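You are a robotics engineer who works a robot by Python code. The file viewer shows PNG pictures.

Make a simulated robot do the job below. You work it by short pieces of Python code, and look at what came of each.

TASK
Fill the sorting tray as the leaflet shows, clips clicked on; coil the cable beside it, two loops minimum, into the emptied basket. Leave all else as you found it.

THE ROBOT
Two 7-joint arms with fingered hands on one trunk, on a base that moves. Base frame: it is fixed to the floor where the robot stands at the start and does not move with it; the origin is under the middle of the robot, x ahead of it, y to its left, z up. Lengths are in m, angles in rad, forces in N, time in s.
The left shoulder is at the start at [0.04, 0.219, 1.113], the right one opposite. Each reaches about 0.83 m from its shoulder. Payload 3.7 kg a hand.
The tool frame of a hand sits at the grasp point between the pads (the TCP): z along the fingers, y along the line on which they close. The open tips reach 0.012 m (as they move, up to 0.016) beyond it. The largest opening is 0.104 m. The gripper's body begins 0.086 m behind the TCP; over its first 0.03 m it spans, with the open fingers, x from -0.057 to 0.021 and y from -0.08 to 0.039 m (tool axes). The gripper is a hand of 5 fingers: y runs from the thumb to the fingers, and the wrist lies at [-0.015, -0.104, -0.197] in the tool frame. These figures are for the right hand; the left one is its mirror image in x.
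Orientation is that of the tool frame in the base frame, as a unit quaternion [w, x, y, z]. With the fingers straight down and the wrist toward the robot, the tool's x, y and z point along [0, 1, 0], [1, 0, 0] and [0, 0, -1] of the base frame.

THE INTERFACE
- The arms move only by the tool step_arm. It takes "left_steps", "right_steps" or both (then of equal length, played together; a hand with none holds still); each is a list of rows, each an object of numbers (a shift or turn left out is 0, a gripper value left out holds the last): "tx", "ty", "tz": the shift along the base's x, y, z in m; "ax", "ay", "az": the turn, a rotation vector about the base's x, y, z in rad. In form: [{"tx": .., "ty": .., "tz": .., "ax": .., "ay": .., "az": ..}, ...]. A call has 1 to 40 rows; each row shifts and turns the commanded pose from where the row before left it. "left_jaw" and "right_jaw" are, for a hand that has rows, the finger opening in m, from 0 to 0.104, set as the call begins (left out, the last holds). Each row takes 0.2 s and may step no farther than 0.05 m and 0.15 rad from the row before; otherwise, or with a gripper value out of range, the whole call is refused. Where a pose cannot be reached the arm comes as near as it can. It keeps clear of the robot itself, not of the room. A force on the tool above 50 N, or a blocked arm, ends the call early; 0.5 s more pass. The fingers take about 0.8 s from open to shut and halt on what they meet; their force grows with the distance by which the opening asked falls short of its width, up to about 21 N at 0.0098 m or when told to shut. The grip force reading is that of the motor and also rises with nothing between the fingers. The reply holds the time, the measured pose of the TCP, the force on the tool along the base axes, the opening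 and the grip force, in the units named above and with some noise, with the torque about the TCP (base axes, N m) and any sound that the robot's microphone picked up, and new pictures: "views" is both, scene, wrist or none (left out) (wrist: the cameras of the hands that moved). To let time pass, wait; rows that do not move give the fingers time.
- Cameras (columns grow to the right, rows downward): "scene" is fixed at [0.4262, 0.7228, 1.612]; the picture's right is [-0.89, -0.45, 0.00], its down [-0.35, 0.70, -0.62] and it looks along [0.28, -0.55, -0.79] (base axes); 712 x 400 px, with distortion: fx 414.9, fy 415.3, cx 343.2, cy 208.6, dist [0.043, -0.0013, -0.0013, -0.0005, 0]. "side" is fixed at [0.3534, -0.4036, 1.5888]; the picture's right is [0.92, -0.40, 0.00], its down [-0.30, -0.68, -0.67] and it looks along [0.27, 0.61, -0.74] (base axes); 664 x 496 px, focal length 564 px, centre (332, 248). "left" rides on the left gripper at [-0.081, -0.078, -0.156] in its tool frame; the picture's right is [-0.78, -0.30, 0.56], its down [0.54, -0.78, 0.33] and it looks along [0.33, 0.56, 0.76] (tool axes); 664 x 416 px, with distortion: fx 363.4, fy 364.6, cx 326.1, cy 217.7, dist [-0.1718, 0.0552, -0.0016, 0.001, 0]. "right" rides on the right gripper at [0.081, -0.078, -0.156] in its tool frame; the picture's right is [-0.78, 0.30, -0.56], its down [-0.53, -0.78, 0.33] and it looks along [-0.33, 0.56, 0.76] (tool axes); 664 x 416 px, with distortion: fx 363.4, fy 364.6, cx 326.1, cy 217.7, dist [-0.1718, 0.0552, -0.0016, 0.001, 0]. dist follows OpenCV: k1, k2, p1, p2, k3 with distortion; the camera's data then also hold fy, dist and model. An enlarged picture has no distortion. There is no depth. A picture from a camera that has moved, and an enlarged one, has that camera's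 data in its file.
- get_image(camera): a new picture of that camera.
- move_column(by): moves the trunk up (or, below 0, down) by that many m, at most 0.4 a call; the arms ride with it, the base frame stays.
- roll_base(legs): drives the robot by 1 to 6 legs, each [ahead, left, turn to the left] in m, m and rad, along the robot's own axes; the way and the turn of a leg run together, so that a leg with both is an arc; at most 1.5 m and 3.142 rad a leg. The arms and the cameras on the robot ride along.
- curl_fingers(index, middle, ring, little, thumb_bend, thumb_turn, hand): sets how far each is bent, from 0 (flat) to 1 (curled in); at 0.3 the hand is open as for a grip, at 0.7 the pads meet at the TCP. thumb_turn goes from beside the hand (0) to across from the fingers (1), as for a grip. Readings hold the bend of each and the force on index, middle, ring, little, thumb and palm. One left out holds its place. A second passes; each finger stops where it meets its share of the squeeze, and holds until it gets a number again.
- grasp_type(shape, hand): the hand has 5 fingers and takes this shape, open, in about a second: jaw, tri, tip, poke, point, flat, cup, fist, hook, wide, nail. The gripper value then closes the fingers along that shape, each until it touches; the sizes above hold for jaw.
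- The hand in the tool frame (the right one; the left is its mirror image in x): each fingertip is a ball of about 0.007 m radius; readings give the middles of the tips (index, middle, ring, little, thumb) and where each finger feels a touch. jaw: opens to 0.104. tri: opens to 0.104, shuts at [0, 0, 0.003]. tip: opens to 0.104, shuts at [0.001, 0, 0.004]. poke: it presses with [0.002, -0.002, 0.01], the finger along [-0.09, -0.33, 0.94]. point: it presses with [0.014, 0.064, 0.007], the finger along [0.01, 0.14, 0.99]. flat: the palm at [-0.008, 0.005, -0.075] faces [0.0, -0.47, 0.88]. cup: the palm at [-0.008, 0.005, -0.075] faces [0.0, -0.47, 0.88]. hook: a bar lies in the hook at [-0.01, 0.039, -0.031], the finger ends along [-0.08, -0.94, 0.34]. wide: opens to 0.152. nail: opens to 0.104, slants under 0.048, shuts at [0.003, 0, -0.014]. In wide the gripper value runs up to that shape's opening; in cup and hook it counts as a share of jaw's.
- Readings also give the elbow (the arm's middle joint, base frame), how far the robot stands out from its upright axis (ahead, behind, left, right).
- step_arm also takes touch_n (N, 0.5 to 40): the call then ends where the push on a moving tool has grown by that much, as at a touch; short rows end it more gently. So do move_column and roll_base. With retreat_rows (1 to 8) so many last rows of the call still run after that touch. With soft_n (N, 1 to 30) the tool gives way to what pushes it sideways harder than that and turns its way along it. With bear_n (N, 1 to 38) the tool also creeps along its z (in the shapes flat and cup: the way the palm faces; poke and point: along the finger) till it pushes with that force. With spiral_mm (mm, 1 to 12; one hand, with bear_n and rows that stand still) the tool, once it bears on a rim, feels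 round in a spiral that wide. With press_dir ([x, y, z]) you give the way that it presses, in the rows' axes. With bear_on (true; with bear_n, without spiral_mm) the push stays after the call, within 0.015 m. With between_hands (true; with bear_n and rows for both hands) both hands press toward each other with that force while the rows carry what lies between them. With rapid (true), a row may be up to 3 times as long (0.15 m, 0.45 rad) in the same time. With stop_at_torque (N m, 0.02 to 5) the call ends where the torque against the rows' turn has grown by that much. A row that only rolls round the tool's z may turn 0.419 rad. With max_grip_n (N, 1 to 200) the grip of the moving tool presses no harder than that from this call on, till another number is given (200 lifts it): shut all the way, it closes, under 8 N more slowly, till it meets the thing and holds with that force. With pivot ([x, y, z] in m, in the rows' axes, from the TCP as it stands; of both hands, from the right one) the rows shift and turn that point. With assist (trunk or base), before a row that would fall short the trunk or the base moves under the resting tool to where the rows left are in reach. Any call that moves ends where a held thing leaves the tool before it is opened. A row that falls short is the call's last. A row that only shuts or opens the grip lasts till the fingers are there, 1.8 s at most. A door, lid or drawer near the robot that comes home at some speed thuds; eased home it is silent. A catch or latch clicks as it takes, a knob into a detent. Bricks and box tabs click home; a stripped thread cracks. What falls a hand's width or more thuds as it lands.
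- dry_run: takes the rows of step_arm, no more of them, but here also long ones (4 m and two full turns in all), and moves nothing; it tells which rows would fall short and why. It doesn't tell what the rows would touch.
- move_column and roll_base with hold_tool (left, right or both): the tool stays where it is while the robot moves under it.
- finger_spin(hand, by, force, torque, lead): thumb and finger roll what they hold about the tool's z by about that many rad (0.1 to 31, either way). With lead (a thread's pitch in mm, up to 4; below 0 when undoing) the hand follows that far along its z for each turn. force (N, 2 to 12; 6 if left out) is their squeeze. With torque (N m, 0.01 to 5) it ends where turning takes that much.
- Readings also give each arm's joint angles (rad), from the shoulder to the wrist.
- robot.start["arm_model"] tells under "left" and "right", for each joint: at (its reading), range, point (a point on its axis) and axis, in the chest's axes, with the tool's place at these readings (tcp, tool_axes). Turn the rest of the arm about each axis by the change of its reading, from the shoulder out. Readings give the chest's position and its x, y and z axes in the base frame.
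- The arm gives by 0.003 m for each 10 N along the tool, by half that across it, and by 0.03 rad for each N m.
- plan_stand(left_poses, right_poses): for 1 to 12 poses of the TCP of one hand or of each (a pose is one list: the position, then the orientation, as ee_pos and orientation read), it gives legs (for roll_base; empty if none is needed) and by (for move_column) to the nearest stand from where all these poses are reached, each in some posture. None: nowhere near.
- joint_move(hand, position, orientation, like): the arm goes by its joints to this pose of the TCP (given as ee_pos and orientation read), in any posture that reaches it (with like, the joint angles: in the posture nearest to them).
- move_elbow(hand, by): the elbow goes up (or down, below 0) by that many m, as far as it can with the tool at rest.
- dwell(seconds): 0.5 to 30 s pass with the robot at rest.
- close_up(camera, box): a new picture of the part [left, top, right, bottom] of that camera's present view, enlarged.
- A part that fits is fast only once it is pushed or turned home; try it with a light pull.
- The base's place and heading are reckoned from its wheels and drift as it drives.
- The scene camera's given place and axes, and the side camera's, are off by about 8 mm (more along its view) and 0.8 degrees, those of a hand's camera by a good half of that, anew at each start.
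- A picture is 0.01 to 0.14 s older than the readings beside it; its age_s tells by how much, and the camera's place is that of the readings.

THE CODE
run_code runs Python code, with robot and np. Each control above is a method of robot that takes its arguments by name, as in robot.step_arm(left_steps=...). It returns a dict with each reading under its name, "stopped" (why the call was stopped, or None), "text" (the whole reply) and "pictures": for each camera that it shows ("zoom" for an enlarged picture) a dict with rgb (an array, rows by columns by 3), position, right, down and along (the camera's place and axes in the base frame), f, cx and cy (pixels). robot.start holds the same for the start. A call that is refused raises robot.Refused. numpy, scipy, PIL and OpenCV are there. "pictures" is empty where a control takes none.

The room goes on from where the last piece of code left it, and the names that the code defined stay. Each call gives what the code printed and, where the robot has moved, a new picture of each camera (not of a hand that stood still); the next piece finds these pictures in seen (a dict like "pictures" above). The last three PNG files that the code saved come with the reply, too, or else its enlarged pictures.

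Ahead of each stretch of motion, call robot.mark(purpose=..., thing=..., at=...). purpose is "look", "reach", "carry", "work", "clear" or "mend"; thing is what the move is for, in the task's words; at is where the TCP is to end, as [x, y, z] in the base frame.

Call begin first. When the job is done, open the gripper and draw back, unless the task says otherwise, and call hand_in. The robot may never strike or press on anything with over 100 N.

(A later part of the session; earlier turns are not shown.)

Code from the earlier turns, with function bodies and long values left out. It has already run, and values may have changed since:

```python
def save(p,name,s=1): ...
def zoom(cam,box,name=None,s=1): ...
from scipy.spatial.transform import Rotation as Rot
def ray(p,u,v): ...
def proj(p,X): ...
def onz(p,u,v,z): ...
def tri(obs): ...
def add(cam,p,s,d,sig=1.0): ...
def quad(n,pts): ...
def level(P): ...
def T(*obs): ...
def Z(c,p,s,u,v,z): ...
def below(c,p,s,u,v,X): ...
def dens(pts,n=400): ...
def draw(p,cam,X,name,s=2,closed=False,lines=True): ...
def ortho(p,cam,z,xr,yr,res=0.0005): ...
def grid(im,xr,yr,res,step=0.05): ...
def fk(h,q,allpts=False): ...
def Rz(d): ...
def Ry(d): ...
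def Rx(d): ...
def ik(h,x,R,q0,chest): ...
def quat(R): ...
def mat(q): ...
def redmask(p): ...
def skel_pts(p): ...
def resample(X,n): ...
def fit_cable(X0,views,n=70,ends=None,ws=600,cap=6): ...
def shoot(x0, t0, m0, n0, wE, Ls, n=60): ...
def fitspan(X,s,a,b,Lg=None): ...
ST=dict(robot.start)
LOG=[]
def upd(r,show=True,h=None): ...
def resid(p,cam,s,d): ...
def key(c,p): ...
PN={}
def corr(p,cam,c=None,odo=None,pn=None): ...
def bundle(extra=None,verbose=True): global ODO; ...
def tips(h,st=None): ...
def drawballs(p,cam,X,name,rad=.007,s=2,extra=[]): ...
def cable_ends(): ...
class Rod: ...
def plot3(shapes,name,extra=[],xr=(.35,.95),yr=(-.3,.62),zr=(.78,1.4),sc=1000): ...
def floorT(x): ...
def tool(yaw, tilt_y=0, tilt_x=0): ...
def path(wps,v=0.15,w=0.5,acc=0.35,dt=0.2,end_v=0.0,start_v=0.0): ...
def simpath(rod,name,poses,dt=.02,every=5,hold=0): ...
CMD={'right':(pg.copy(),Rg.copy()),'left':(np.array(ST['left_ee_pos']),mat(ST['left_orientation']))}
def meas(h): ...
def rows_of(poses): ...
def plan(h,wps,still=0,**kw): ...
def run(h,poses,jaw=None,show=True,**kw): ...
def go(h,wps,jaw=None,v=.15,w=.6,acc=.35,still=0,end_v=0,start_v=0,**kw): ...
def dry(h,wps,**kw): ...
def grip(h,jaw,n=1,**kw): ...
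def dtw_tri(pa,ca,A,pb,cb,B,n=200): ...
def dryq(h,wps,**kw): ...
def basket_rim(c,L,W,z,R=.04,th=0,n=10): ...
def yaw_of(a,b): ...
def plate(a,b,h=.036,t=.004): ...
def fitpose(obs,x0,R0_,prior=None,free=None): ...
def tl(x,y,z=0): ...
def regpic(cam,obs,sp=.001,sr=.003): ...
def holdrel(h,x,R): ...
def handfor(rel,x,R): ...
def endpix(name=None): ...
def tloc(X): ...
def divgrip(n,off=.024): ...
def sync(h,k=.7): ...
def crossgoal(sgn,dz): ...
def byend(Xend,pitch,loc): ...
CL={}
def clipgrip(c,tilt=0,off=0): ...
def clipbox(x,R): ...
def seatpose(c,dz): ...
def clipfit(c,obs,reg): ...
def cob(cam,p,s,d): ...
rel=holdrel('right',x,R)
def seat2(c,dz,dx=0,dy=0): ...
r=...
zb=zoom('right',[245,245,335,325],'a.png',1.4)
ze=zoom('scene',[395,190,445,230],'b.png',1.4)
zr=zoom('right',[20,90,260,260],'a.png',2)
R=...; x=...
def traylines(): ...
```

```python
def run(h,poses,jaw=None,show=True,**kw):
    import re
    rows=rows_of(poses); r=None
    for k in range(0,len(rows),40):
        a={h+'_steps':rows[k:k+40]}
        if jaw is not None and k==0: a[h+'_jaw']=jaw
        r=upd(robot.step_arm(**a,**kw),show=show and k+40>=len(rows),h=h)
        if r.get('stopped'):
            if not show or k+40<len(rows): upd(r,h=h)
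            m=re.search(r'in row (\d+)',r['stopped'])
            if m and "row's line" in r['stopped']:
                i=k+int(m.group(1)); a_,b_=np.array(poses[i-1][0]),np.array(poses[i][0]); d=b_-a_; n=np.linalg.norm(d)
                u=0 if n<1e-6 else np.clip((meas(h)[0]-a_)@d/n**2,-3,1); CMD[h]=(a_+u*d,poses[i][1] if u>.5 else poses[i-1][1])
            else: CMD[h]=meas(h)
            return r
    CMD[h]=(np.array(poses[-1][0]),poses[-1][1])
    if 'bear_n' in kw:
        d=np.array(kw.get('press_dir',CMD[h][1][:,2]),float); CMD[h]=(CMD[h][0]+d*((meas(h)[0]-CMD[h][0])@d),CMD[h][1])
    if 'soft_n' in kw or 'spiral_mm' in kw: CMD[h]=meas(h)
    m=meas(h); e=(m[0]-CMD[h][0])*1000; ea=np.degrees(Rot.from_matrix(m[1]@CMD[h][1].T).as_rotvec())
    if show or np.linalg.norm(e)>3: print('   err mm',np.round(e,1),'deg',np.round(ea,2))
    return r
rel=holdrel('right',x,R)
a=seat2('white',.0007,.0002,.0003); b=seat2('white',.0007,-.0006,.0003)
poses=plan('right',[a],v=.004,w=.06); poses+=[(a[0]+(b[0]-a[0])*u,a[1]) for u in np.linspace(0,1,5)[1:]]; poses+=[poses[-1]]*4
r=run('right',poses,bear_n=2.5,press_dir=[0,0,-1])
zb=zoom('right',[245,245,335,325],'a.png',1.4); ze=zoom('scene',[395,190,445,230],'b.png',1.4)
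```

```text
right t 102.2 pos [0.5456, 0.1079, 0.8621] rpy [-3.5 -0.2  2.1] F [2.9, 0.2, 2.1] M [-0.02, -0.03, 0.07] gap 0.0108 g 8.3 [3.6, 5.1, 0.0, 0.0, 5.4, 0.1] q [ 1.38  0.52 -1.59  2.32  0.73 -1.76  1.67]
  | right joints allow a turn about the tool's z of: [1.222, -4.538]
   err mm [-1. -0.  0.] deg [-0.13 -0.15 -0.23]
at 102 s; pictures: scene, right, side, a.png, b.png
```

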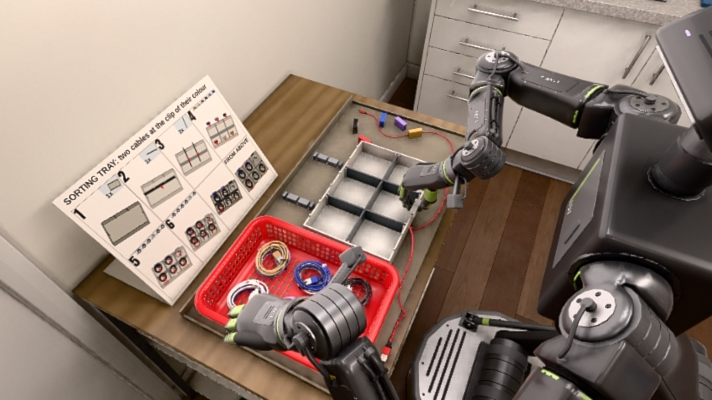

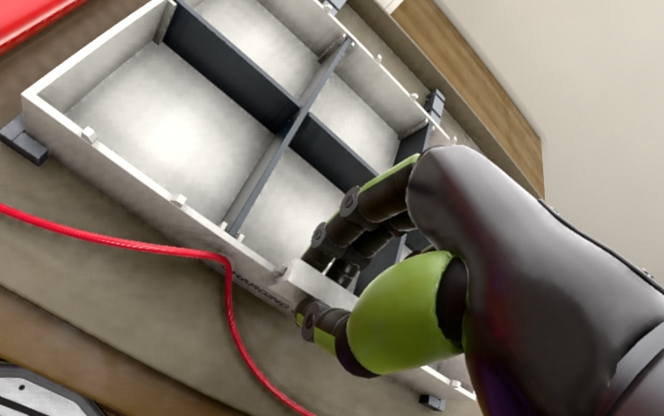

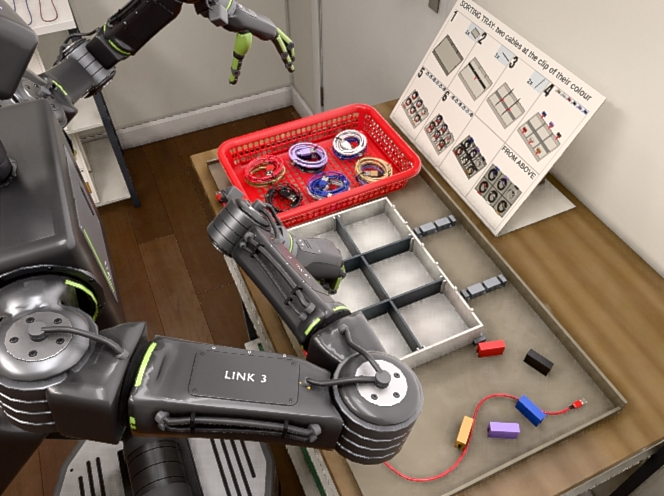

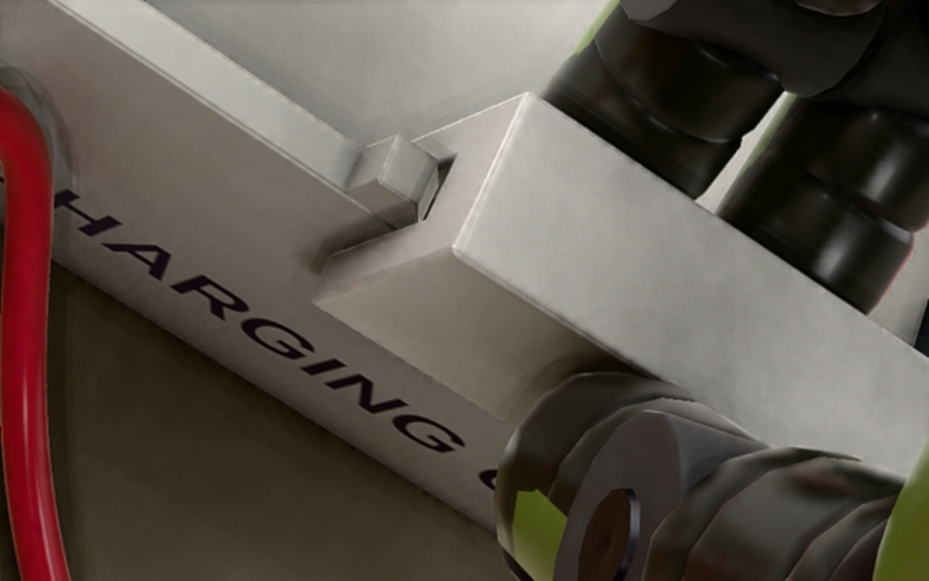

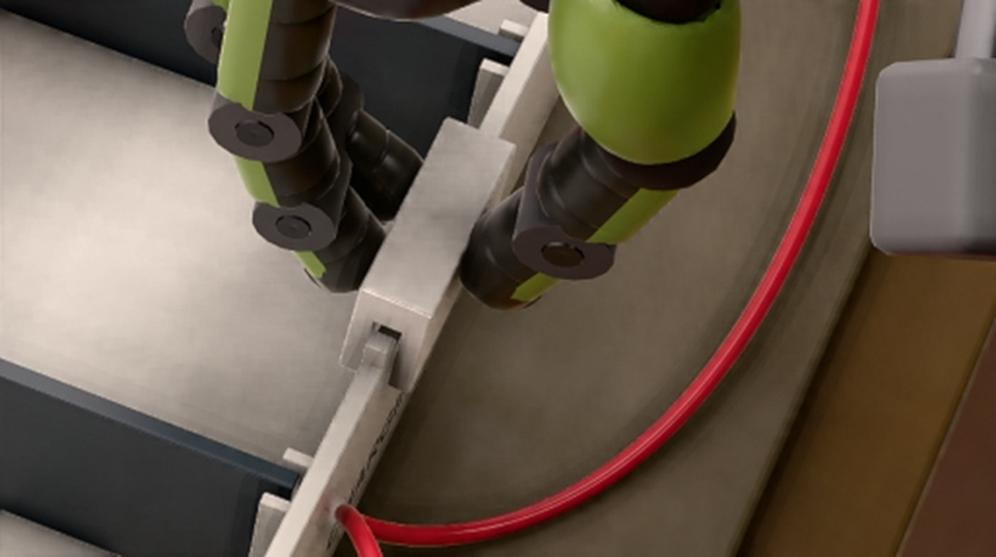

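```python
p0,Rc=CMD['right']
r=go('right',[(p0+[.0006,-.0003,-.002],Rc),(p0+[.0006,-.0003,-.009],Rc)],v=.008,touch_n=12,max_grip_n=14)
print(r['right_fingertips'])
zb=zoom('right',[245,245,335,325],'a.png',1.4); ze=zoom('scene',[395,190,445,230],'b.png',1.4)
```

```text
right t 103.9 pos [0.5454, 0.1072, 0.8535] rpy [-3.6  0.1  2. ] F [1.5, -5.0, 4.5] M [-0.04, -0.01, 0.01] gap 0.0093 g 13.9 [6.4, 7.9, 0.0, 0.1, 13.1, 0.0] q [ 1.36  0.52 -1.6   2.31  0.71 -1.75  1.67]
  | right joints allow a turn about the tool's z of: [1.222, -4.538]
  | heard: snap
   err mm [-1.8 -0.4  0.4] deg [-0.22  0.09 -0.31]
[[0.0074, 0.0101, 0.0043], [-0.0077, 0.0103, 0.0041], [-0.0245, -0.0044, -0.0663], [-0.0369, -0.0051, -0.0715], [0.0004, -0.0127, 0.0021]]
at 104 s; pictures: scene, right, side, a.png, b.png
```

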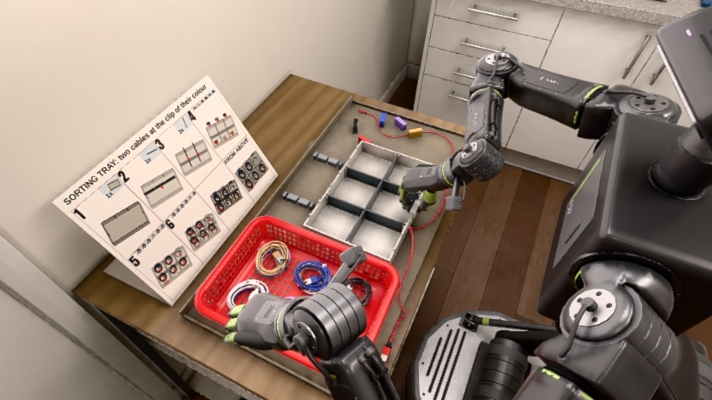

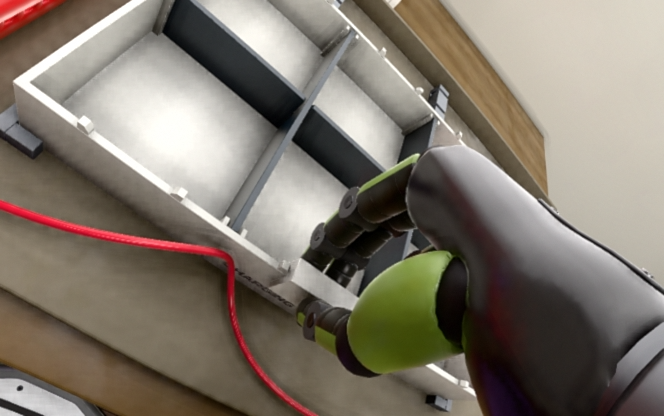

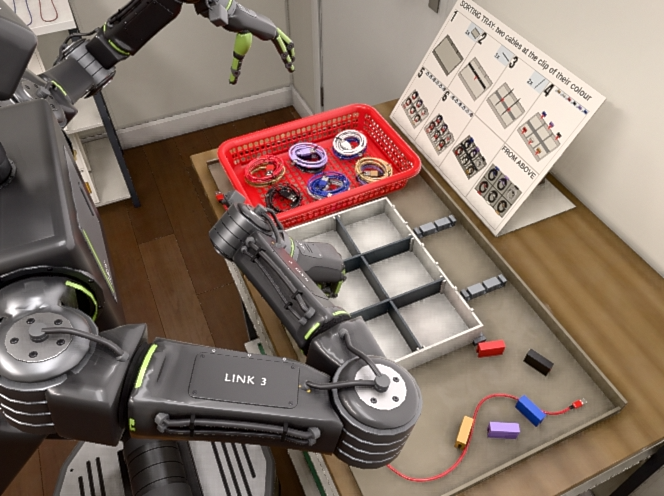

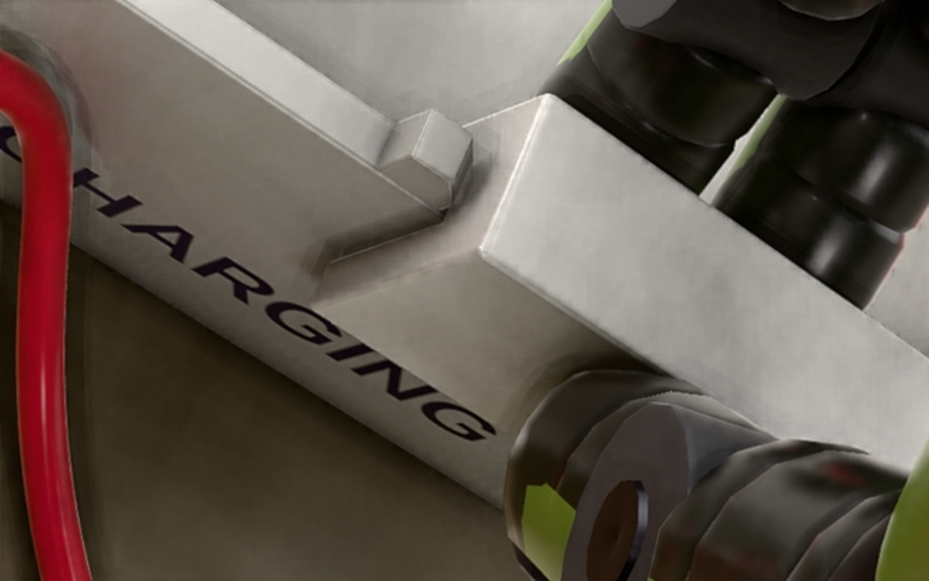

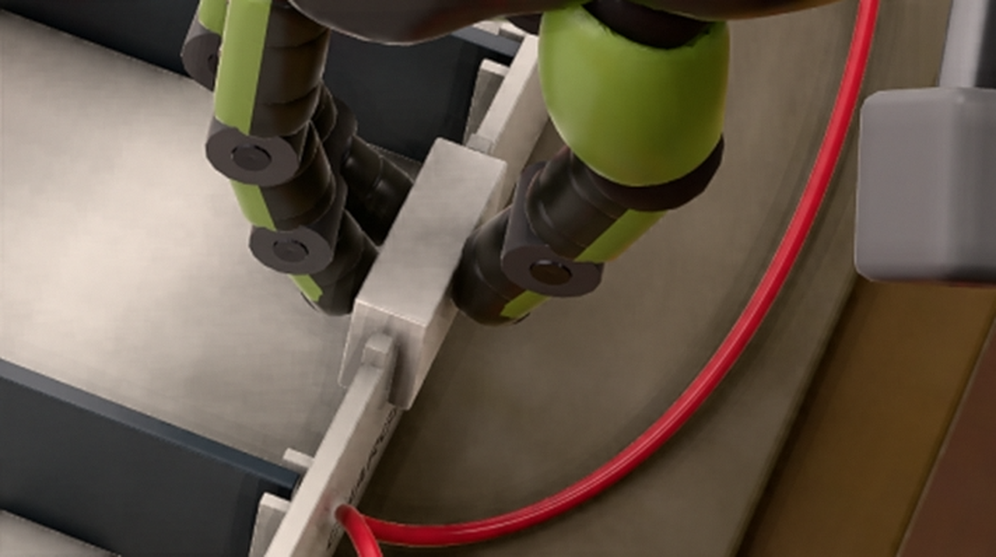

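```python
ps={c:robot.get_image(camera=c)['pictures'][c] for c in ['scene','side','right']}
for c in ps: save(ps[c],c+'.png',2)
```

```text
at 104 s; pictures: scene.png, side.png, right.png
```

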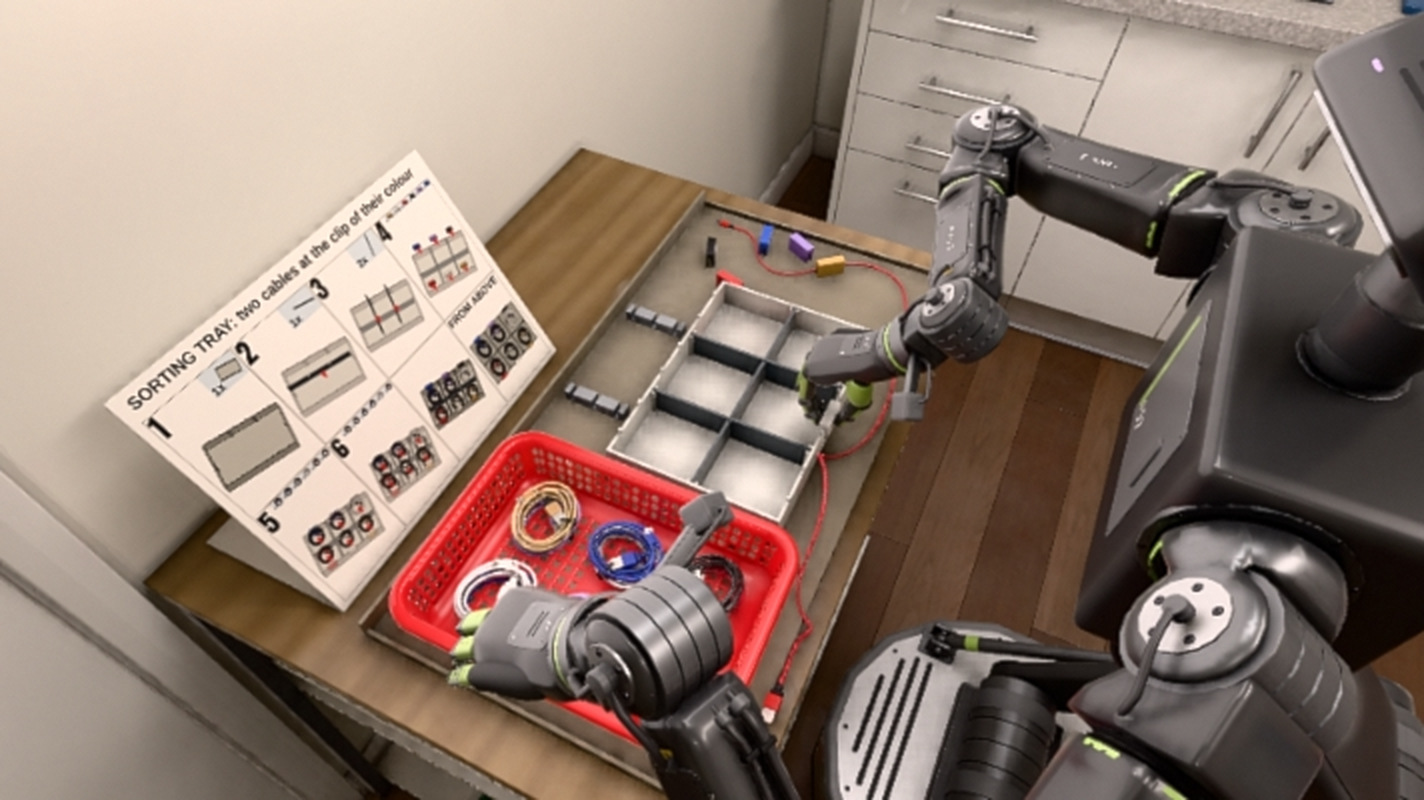

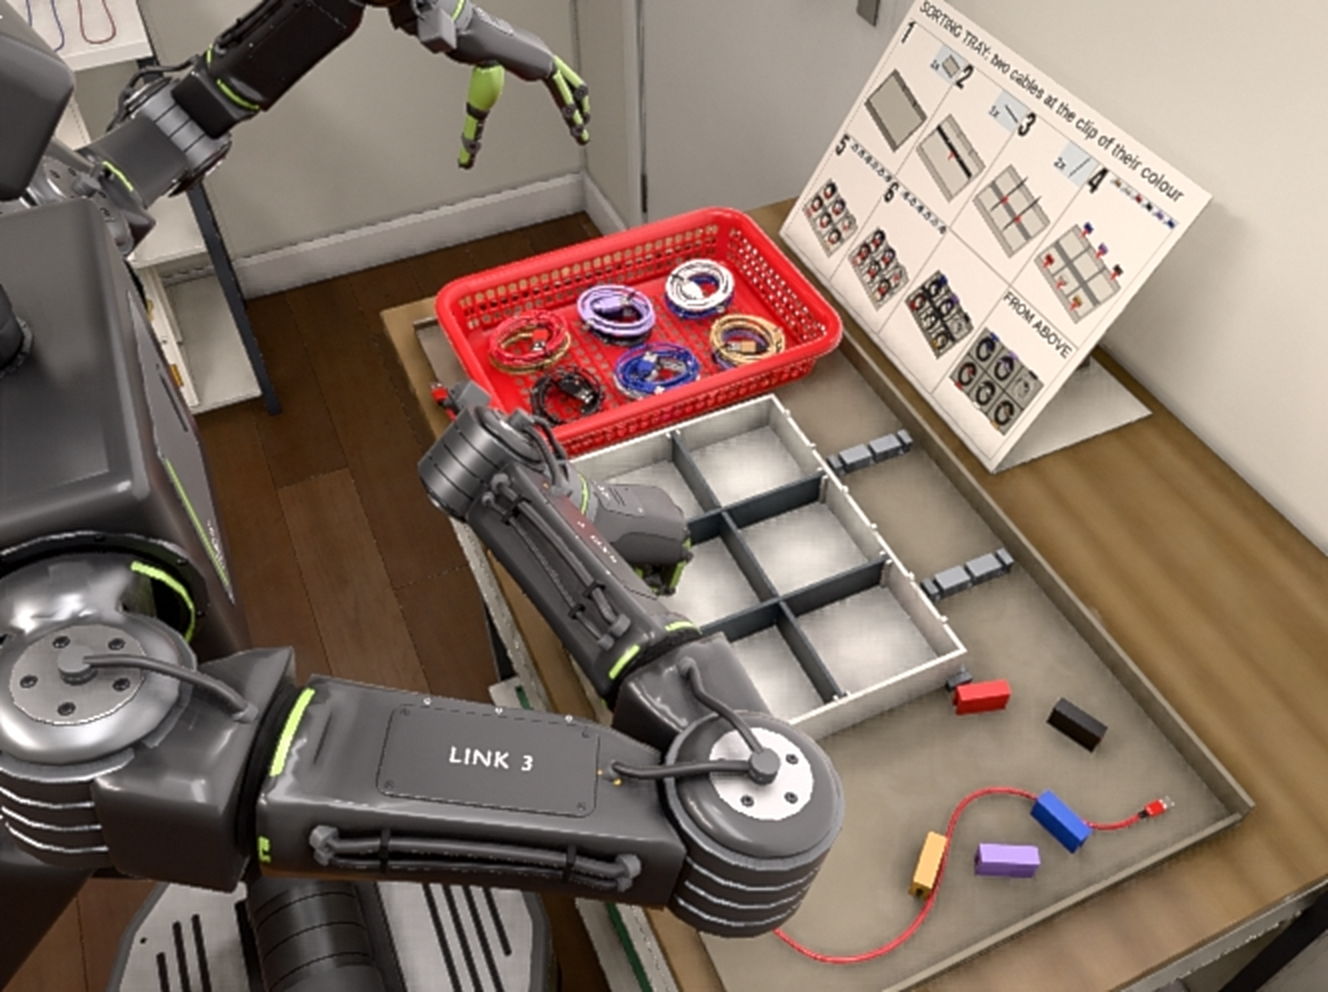

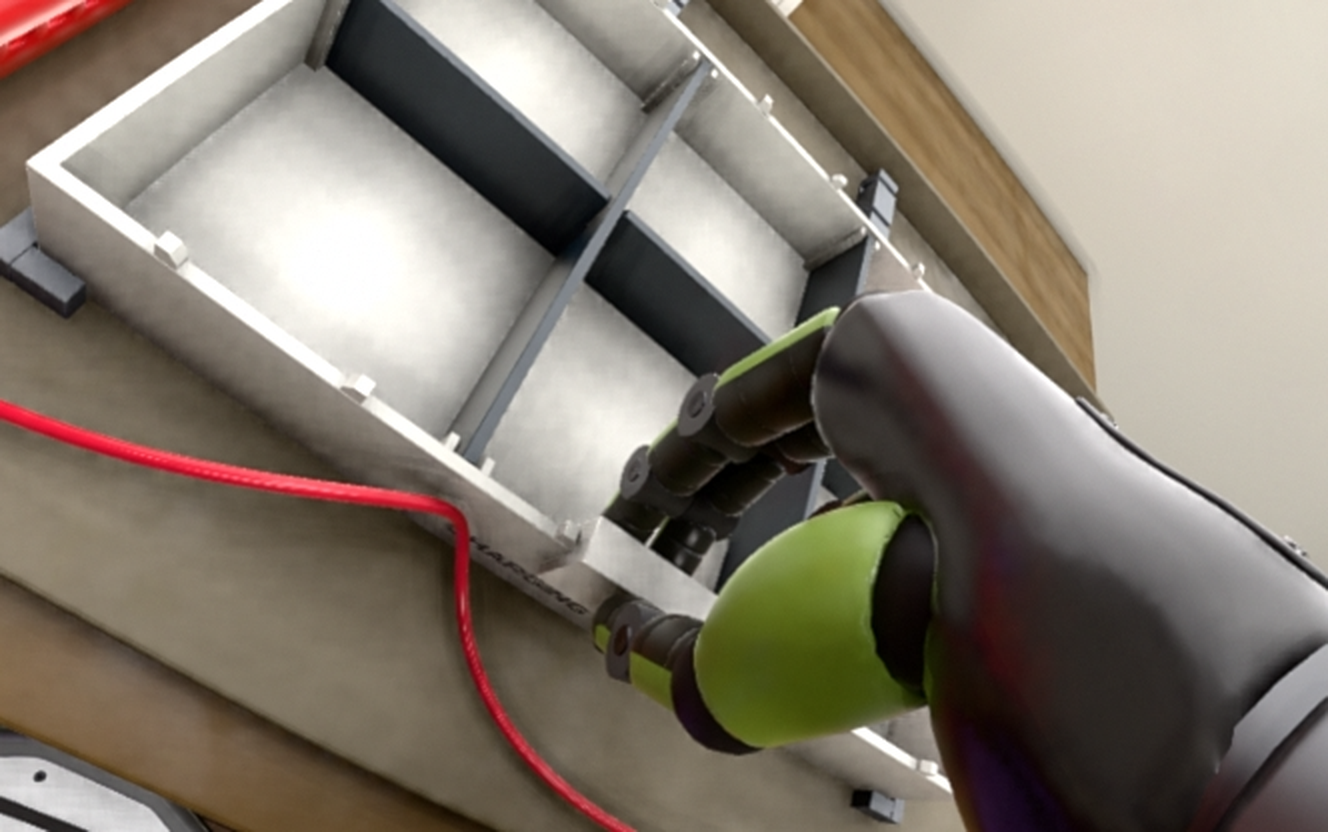

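```python
robot.mark(purpose='work',thing='white clip (light pull to check it is clicked on)',at=[0.547,0.1076,0.8565])
p,R=CMD['right']
r=run('right',[(p,R),(p+[0,0,.0015],R),(p+[0,0,.003],R),(p+[0,0,.003],R),(p+[0,0,.003],R)],touch_n=8)
print(r.get('right_mean force'))
```

```text
right t 104.8 pos [0.5454, 0.1071, 0.8539] rpy [-3.6 -0.   2. ] F [1.2, -5.1, 1.0] M [-0.02, -0.04, 0.03] gap 0.0094 g 13.7 [6.1, 7.6, 0.0, 0.0, 12.4, 0.0] q [ 1.36  0.52 -1.6   2.31  0.71 -1.75  1.67]
  | right joints allow a turn about the tool's z of: [1.222, -4.538]
   err mm [-1.8 -0.5 -2.2] deg [-0.3   0.01 -0.31]
[1.44, -3.88, 1.38]
at 105 s; pictures: scene, side
```

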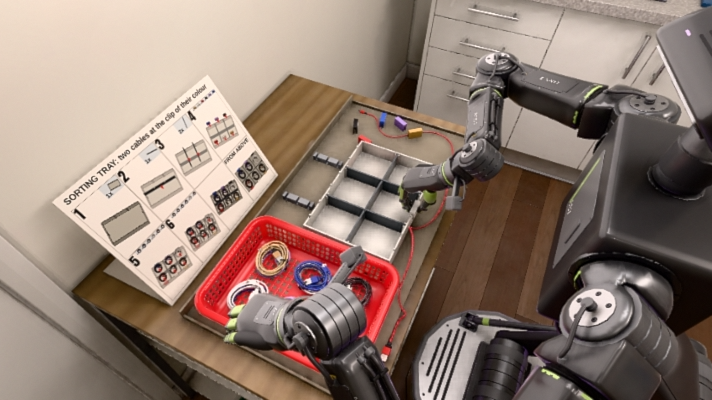

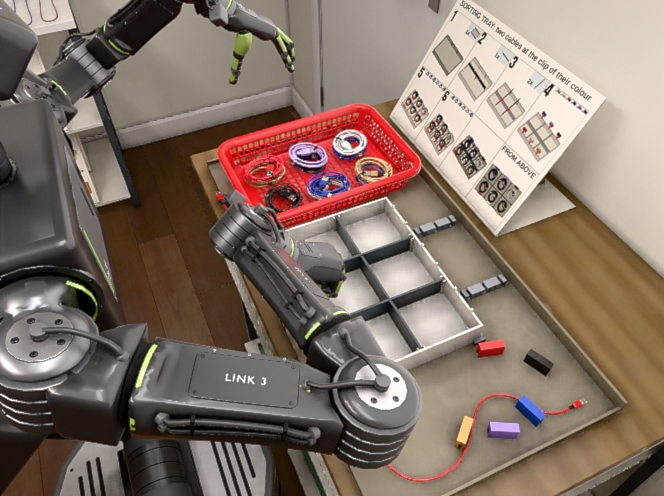

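```python
p,R=CMD['right']
r=run('right',[(p,R),(p+[0,0,.0015],R),(p+[0,0,.003],R),(p+[0,0,.003],R),(p+[0,0,.003],R)],touch_n=6)
print(r.get('right_mean force'))
zz=zoom('right',[230,235,390,365],'z.png')
```

```text
right t 105.8 pos [0.5458, 0.1068, 0.8555] rpy [-3.6  0.1  2. ] F [3.8, -2.2, -4.5] M [0.04, -0.03, 0.01] gap 0.009 g 14.3 [6.0, 7.3, 0.0, 0.0, 10.8, 0.0] q [ 1.36  0.52 -1.6   2.31  0.72 -1.76  1.67]
  | right joints allow a turn about the tool's z of: [1.222, -4.538]
   err mm [-1.4 -0.8 -3.6] deg [-0.3   0.17 -0.32]
[2.42, -2.78, -4.95]
at 106 s; pictures: scene, side, z.png
```

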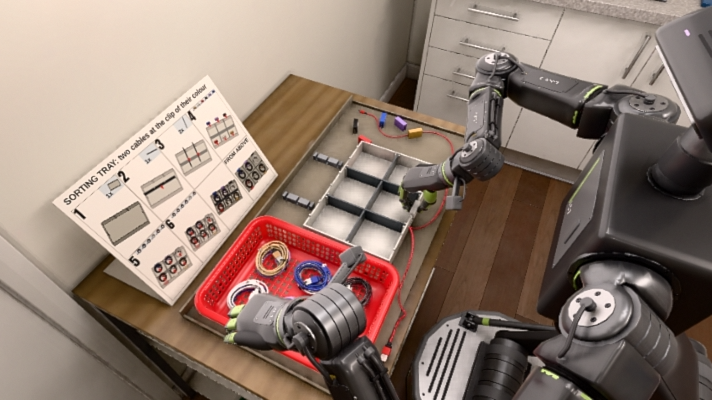

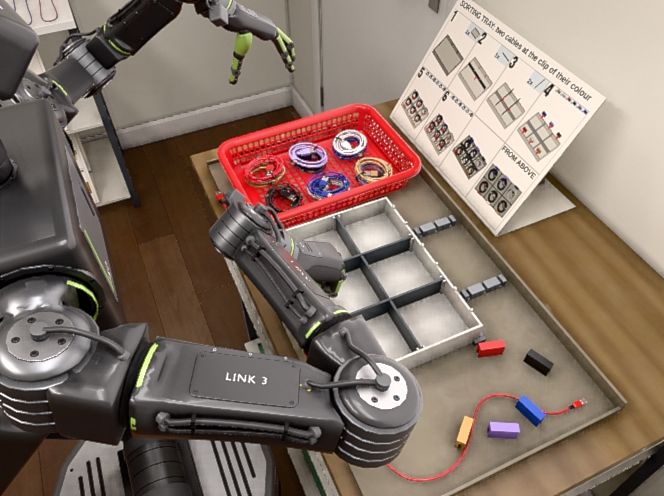

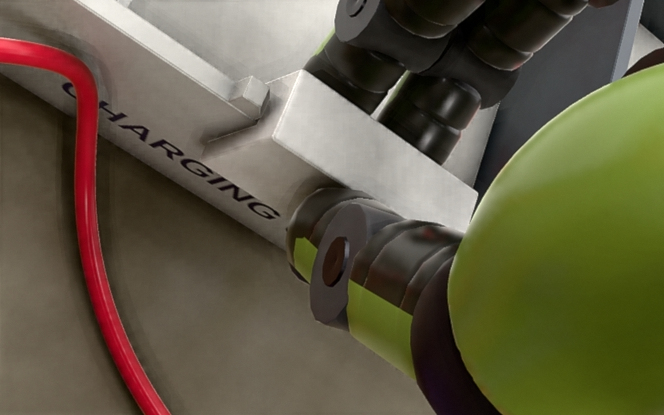

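```python
print(np.round(np.array(ST['right_fingertips']),4))
for c in CL:
    if c!='white': print(c,np.round(clipgrip(c)[0],4),CL[c][1])
pg,Rg=clipgrip('gold')
p,R=CMD['right']
wps=[(p+[0,0,.03],R),(np.array([.58,-.03,.905]),tool(-22)),(pg+[0,0,.04],Rg),(pg,Rg)]
dry('right',wps)
zs=zoom('side',[420,320,630,477],'z1.png',2)
zc=zoom('scene',[330,95,450,162],'z2.png',2)
L=[]
for c in CL:
    if c!='white': L+=clipbox(CL[c][0],Rz(CL[c][1]))
draw(zs,'side',L,'z1.png',2); draw(zc,'scene',L,'z2.png',2)
```

```text
[[ 0.0079  0.0109  0.0044]
 [-0.0077  0.0103  0.0041]
 [-0.0245 -0.0044 -0.0663]
 [-0.0369 -0.0051 -0.0715]
 [ 0.0004 -0.0127  0.0021]]
red [ 0.7622 -0.0798  0.8282] 74.21500994785356
black [ 0.8161 -0.1301  0.8279] 23.073076112984253
blue [ 0.7556 -0.1903  0.828 ] 13.767980630111254
purple [ 0.7024 -0.1986  0.828 ] 62.501896307604454
gold [ 0.65   -0.1799  0.828 ] -48.89322356892643
every row is in reach
right fingertips at the last pose, as now bent (base frame): [[0.662, -0.184, 0.823], [0.649, -0.194, 0.823], [0.627, -0.194, 0.893], [0.617, -0.201, 0.898], [0.641, -0.172, 0.825]]
at 106 s; pictures: scene, side, z1.png, z2.png
```

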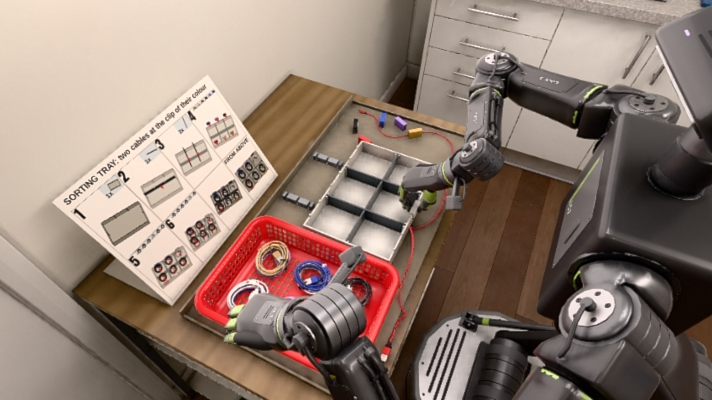

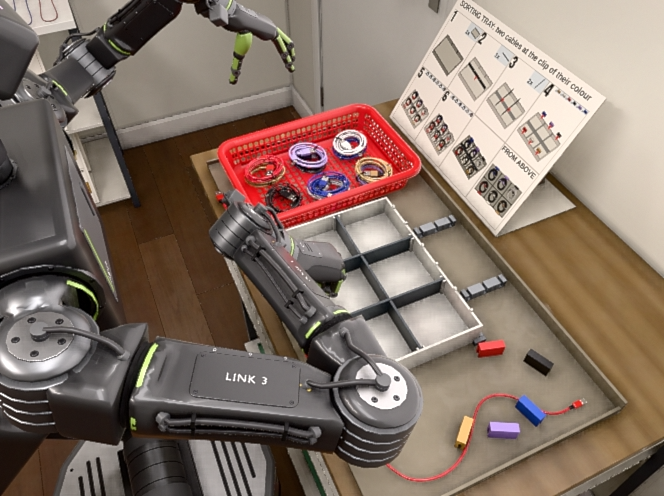

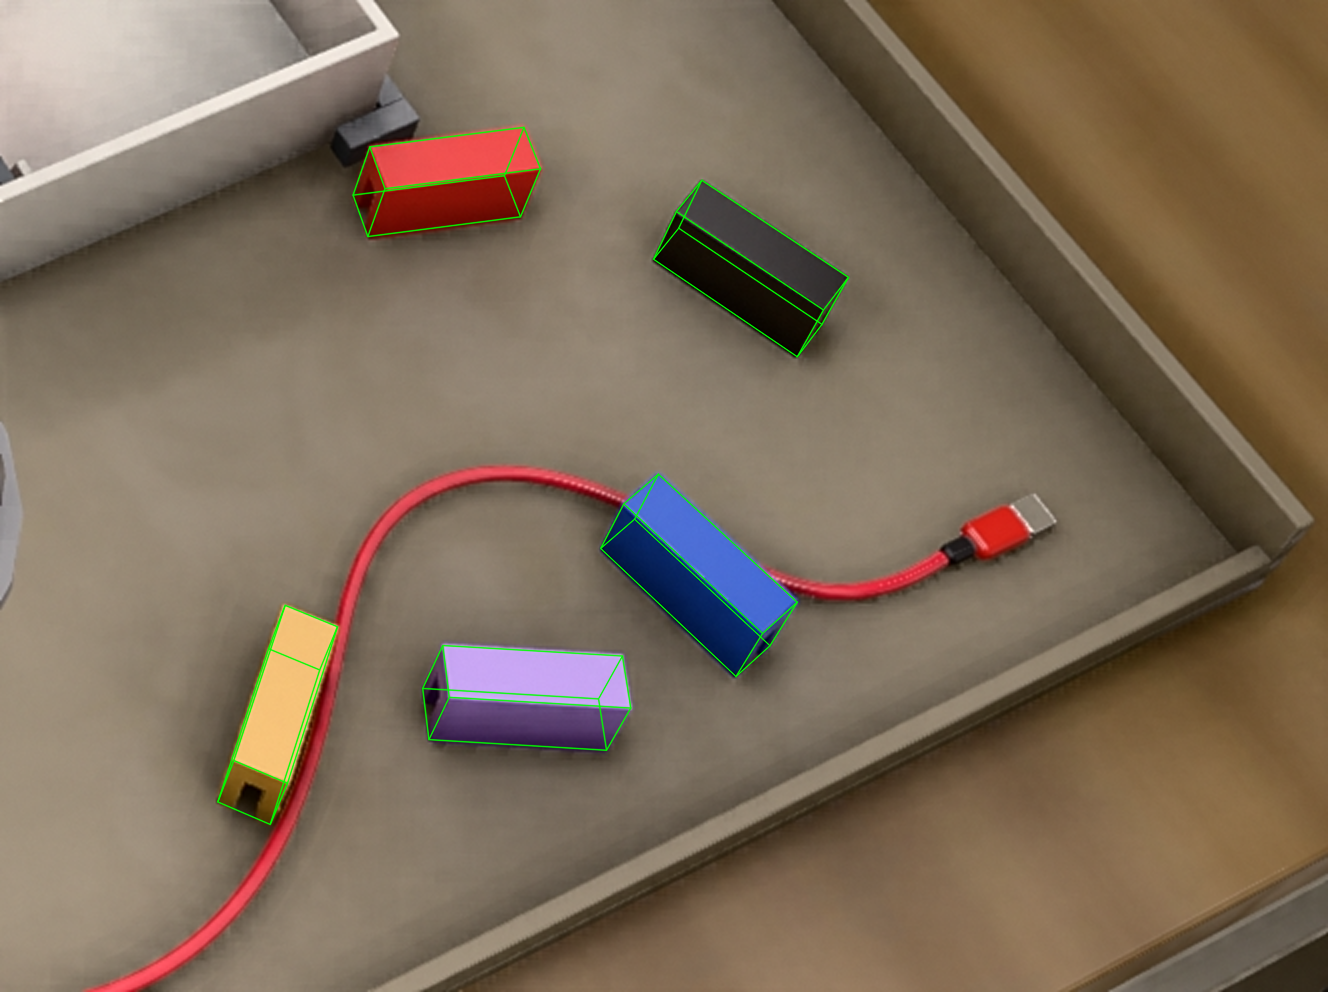

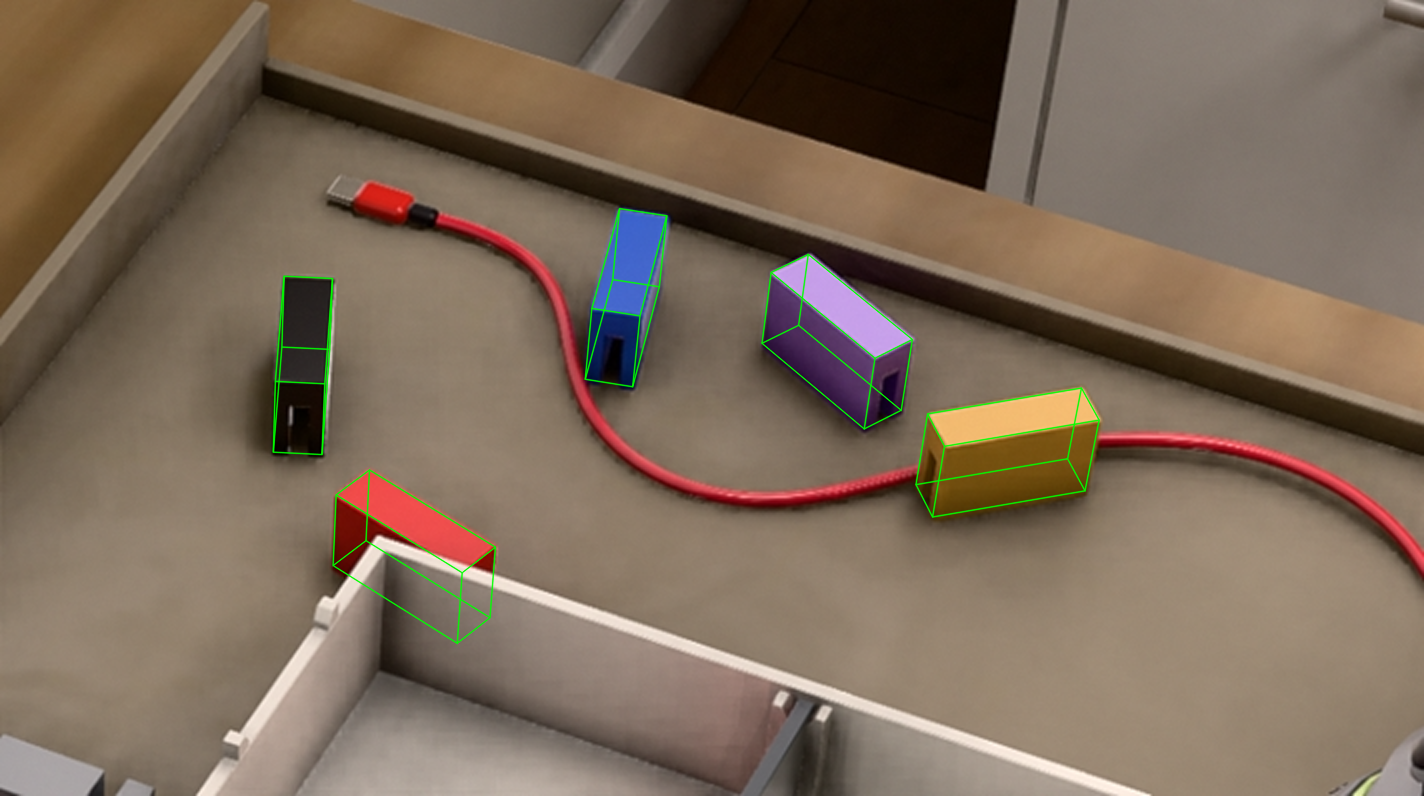

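```python
def release_clip(c):
    sync('right',.7); p,R=CMD['right']
    robot.mark(purpose='clear',thing=c+' clip',at=list(map(float,p+[0,0,.002])))
    run('right',[(p,R),(p,R),(p+[0,0,.002],R)],jaw=.022)
release_clip('white')
p,R=CMD['right']
pg,Rg=clipgrip('gold'); pg=pg+[.0005,-.001,0]
robot.mark(purpose='reach',thing='gold clip',at=list(map(float,pg)))
r=go('right',[(p+[0,0,.03],R),(np.array([.58,-.03,.905]),tool(-22)),(pg+[0,0,.035],Rg),(pg,Rg)],v=.2,w=.6,acc=.3,still=1)
zz=zoom('right',[230,200,390,330],'z.png',2)
drawballs(zz,'right',tips('right'),'z.png',s=2,extra=clipbox(CL['gold'][0],Rz(CL['gold'][1])))
```

```text
right t 108.9 pos [0.5457, 0.1062, 0.8611] rpy [-3.5 -0.   2. ] F [-0.4, 0.4, -1.3] M [0.0, -0.04, -0.01] gap 0.0241 g 0.0 [0.0, 0.0, 0.0, 0.0, 0.0, 0.0] q [ 1.37  0.52 -1.58  2.32  0.73 -1.76  1.66]
  | right joints allow a turn about the tool's z of: [1.222, -4.538]
   err mm [-0.5 -0.8  2.5] deg [-0.03 -0.05 -0.2 ]
right t 111.8 pos [0.6508, -0.1826, 0.8299] rpy [ -0.3   0.2 -48.9] F [-0.5, -0.3, 0.0] M [0.03, 0.0, 0.01] gap 0.0241 g 0.1 [0.0, 0.1, 0.0, 0.1, 0.0, 0.0] q [ 1.29  1.08 -1.48  1.94  0.75 -1.57  1.75]
  | right joints allow a turn about the tool's z of: [1.571, -4.189]
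   err mm [ 0.3 -1.7  1.9] deg [-0.01  0.36  0.01]
at 112 s; pictures: scene, right, side, z.png
```

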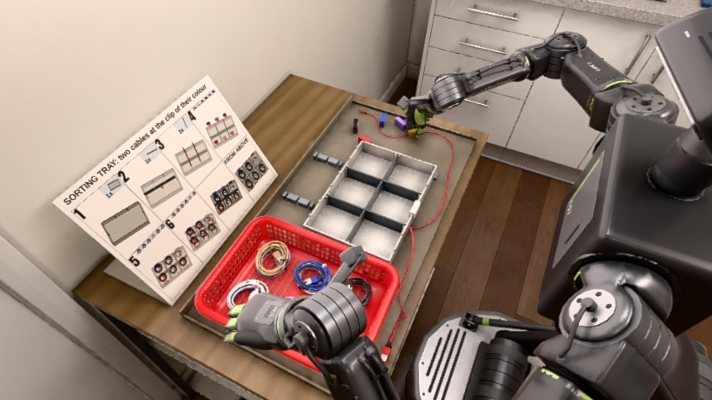

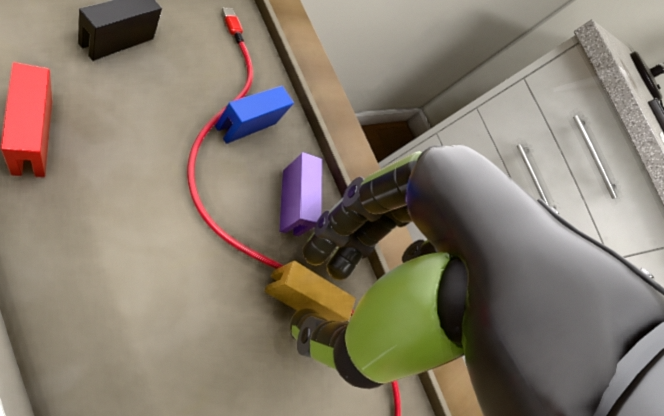

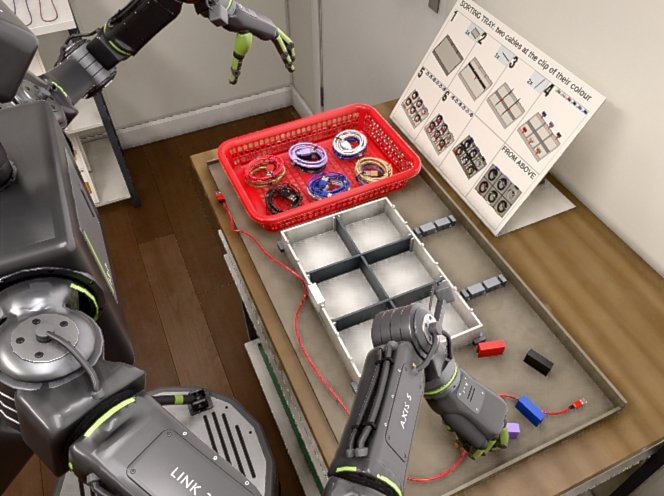

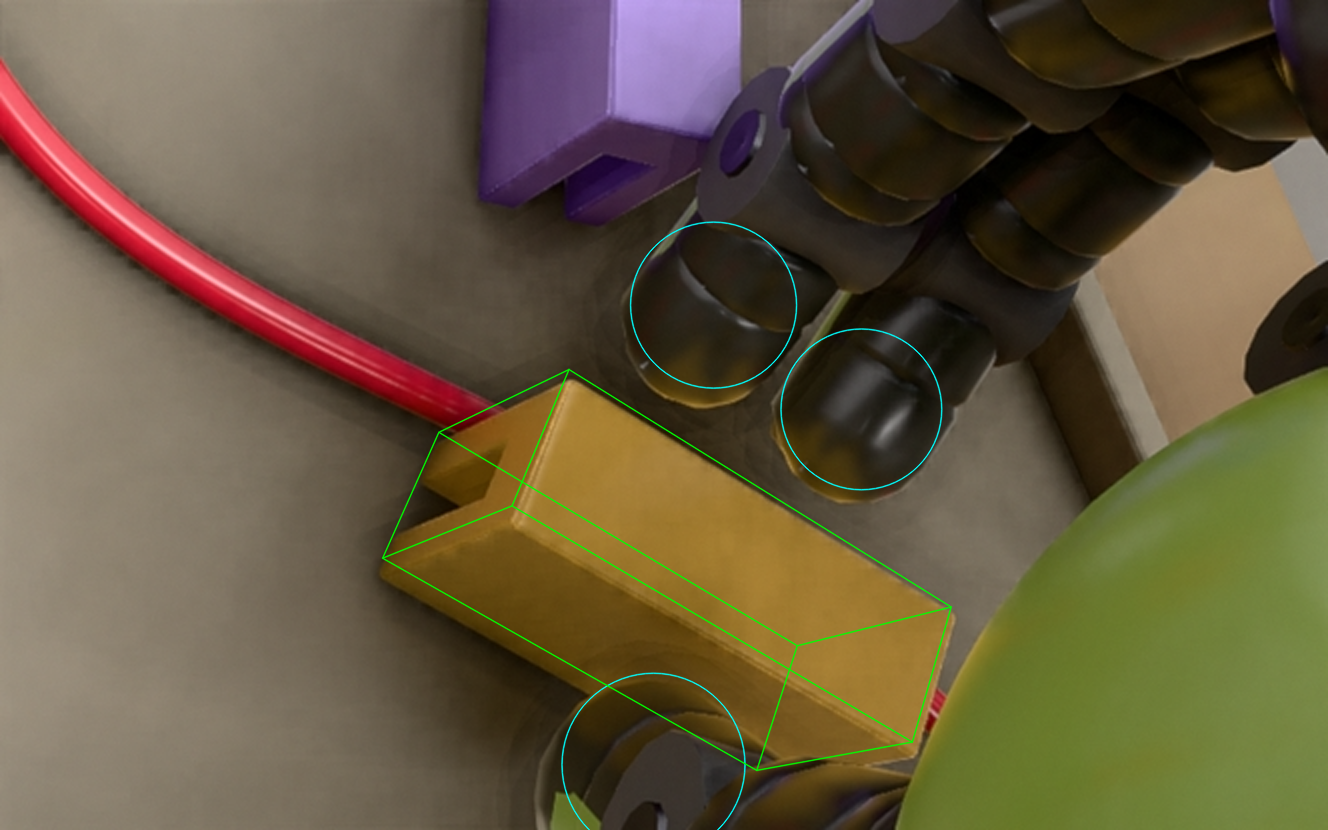

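```python
p,R=CMD['right']; y=R[:,1]
p2=p-.003*y+[0,0,-.002]
r=run('right',[(p,R),(p*.4+p2*.6,R),(p2,R),(p2,R),(p2,R)],jaw=0.0,max_grip_n=8)
zz=zoom('right',[230,235,390,365],'z.png',2)
drawballs(zz,'right',tips('right'),'z.png',s=2,extra=clipbox(CL['gold'][0],Rz(CL['gold'][1])))
print(ST['right_fingertips'])
```

```text
right t 113.1 pos [0.6477, -0.1794, 0.8262] rpy [ -0.2   0.2 -49.1] F [0.2, -0.7, -0.4] M [-0.04, -0.01, 0.0] gap 0.0126 g 7.6 [3.2, 3.0, 0.0, 0.1, 6.1, 0.0] q [ 1.28  1.08 -1.49  1.95  0.74 -1.58  1.76]
  | right joints allow a turn about the tool's z of: [1.571, -4.189]
   err mm [-0.8 -0.7  0.2] deg [ 0.03  0.25 -0.25]
[[0.0082, 0.011, 0.0039], [-0.0091, 0.0101, 0.0037], [-0.0253, -0.0069, -0.0584], [-0.0364, -0.0079, -0.064], [-0.0003, -0.0128, 0.0021]]
at 113 s; pictures: scene, right, side, z.png
```

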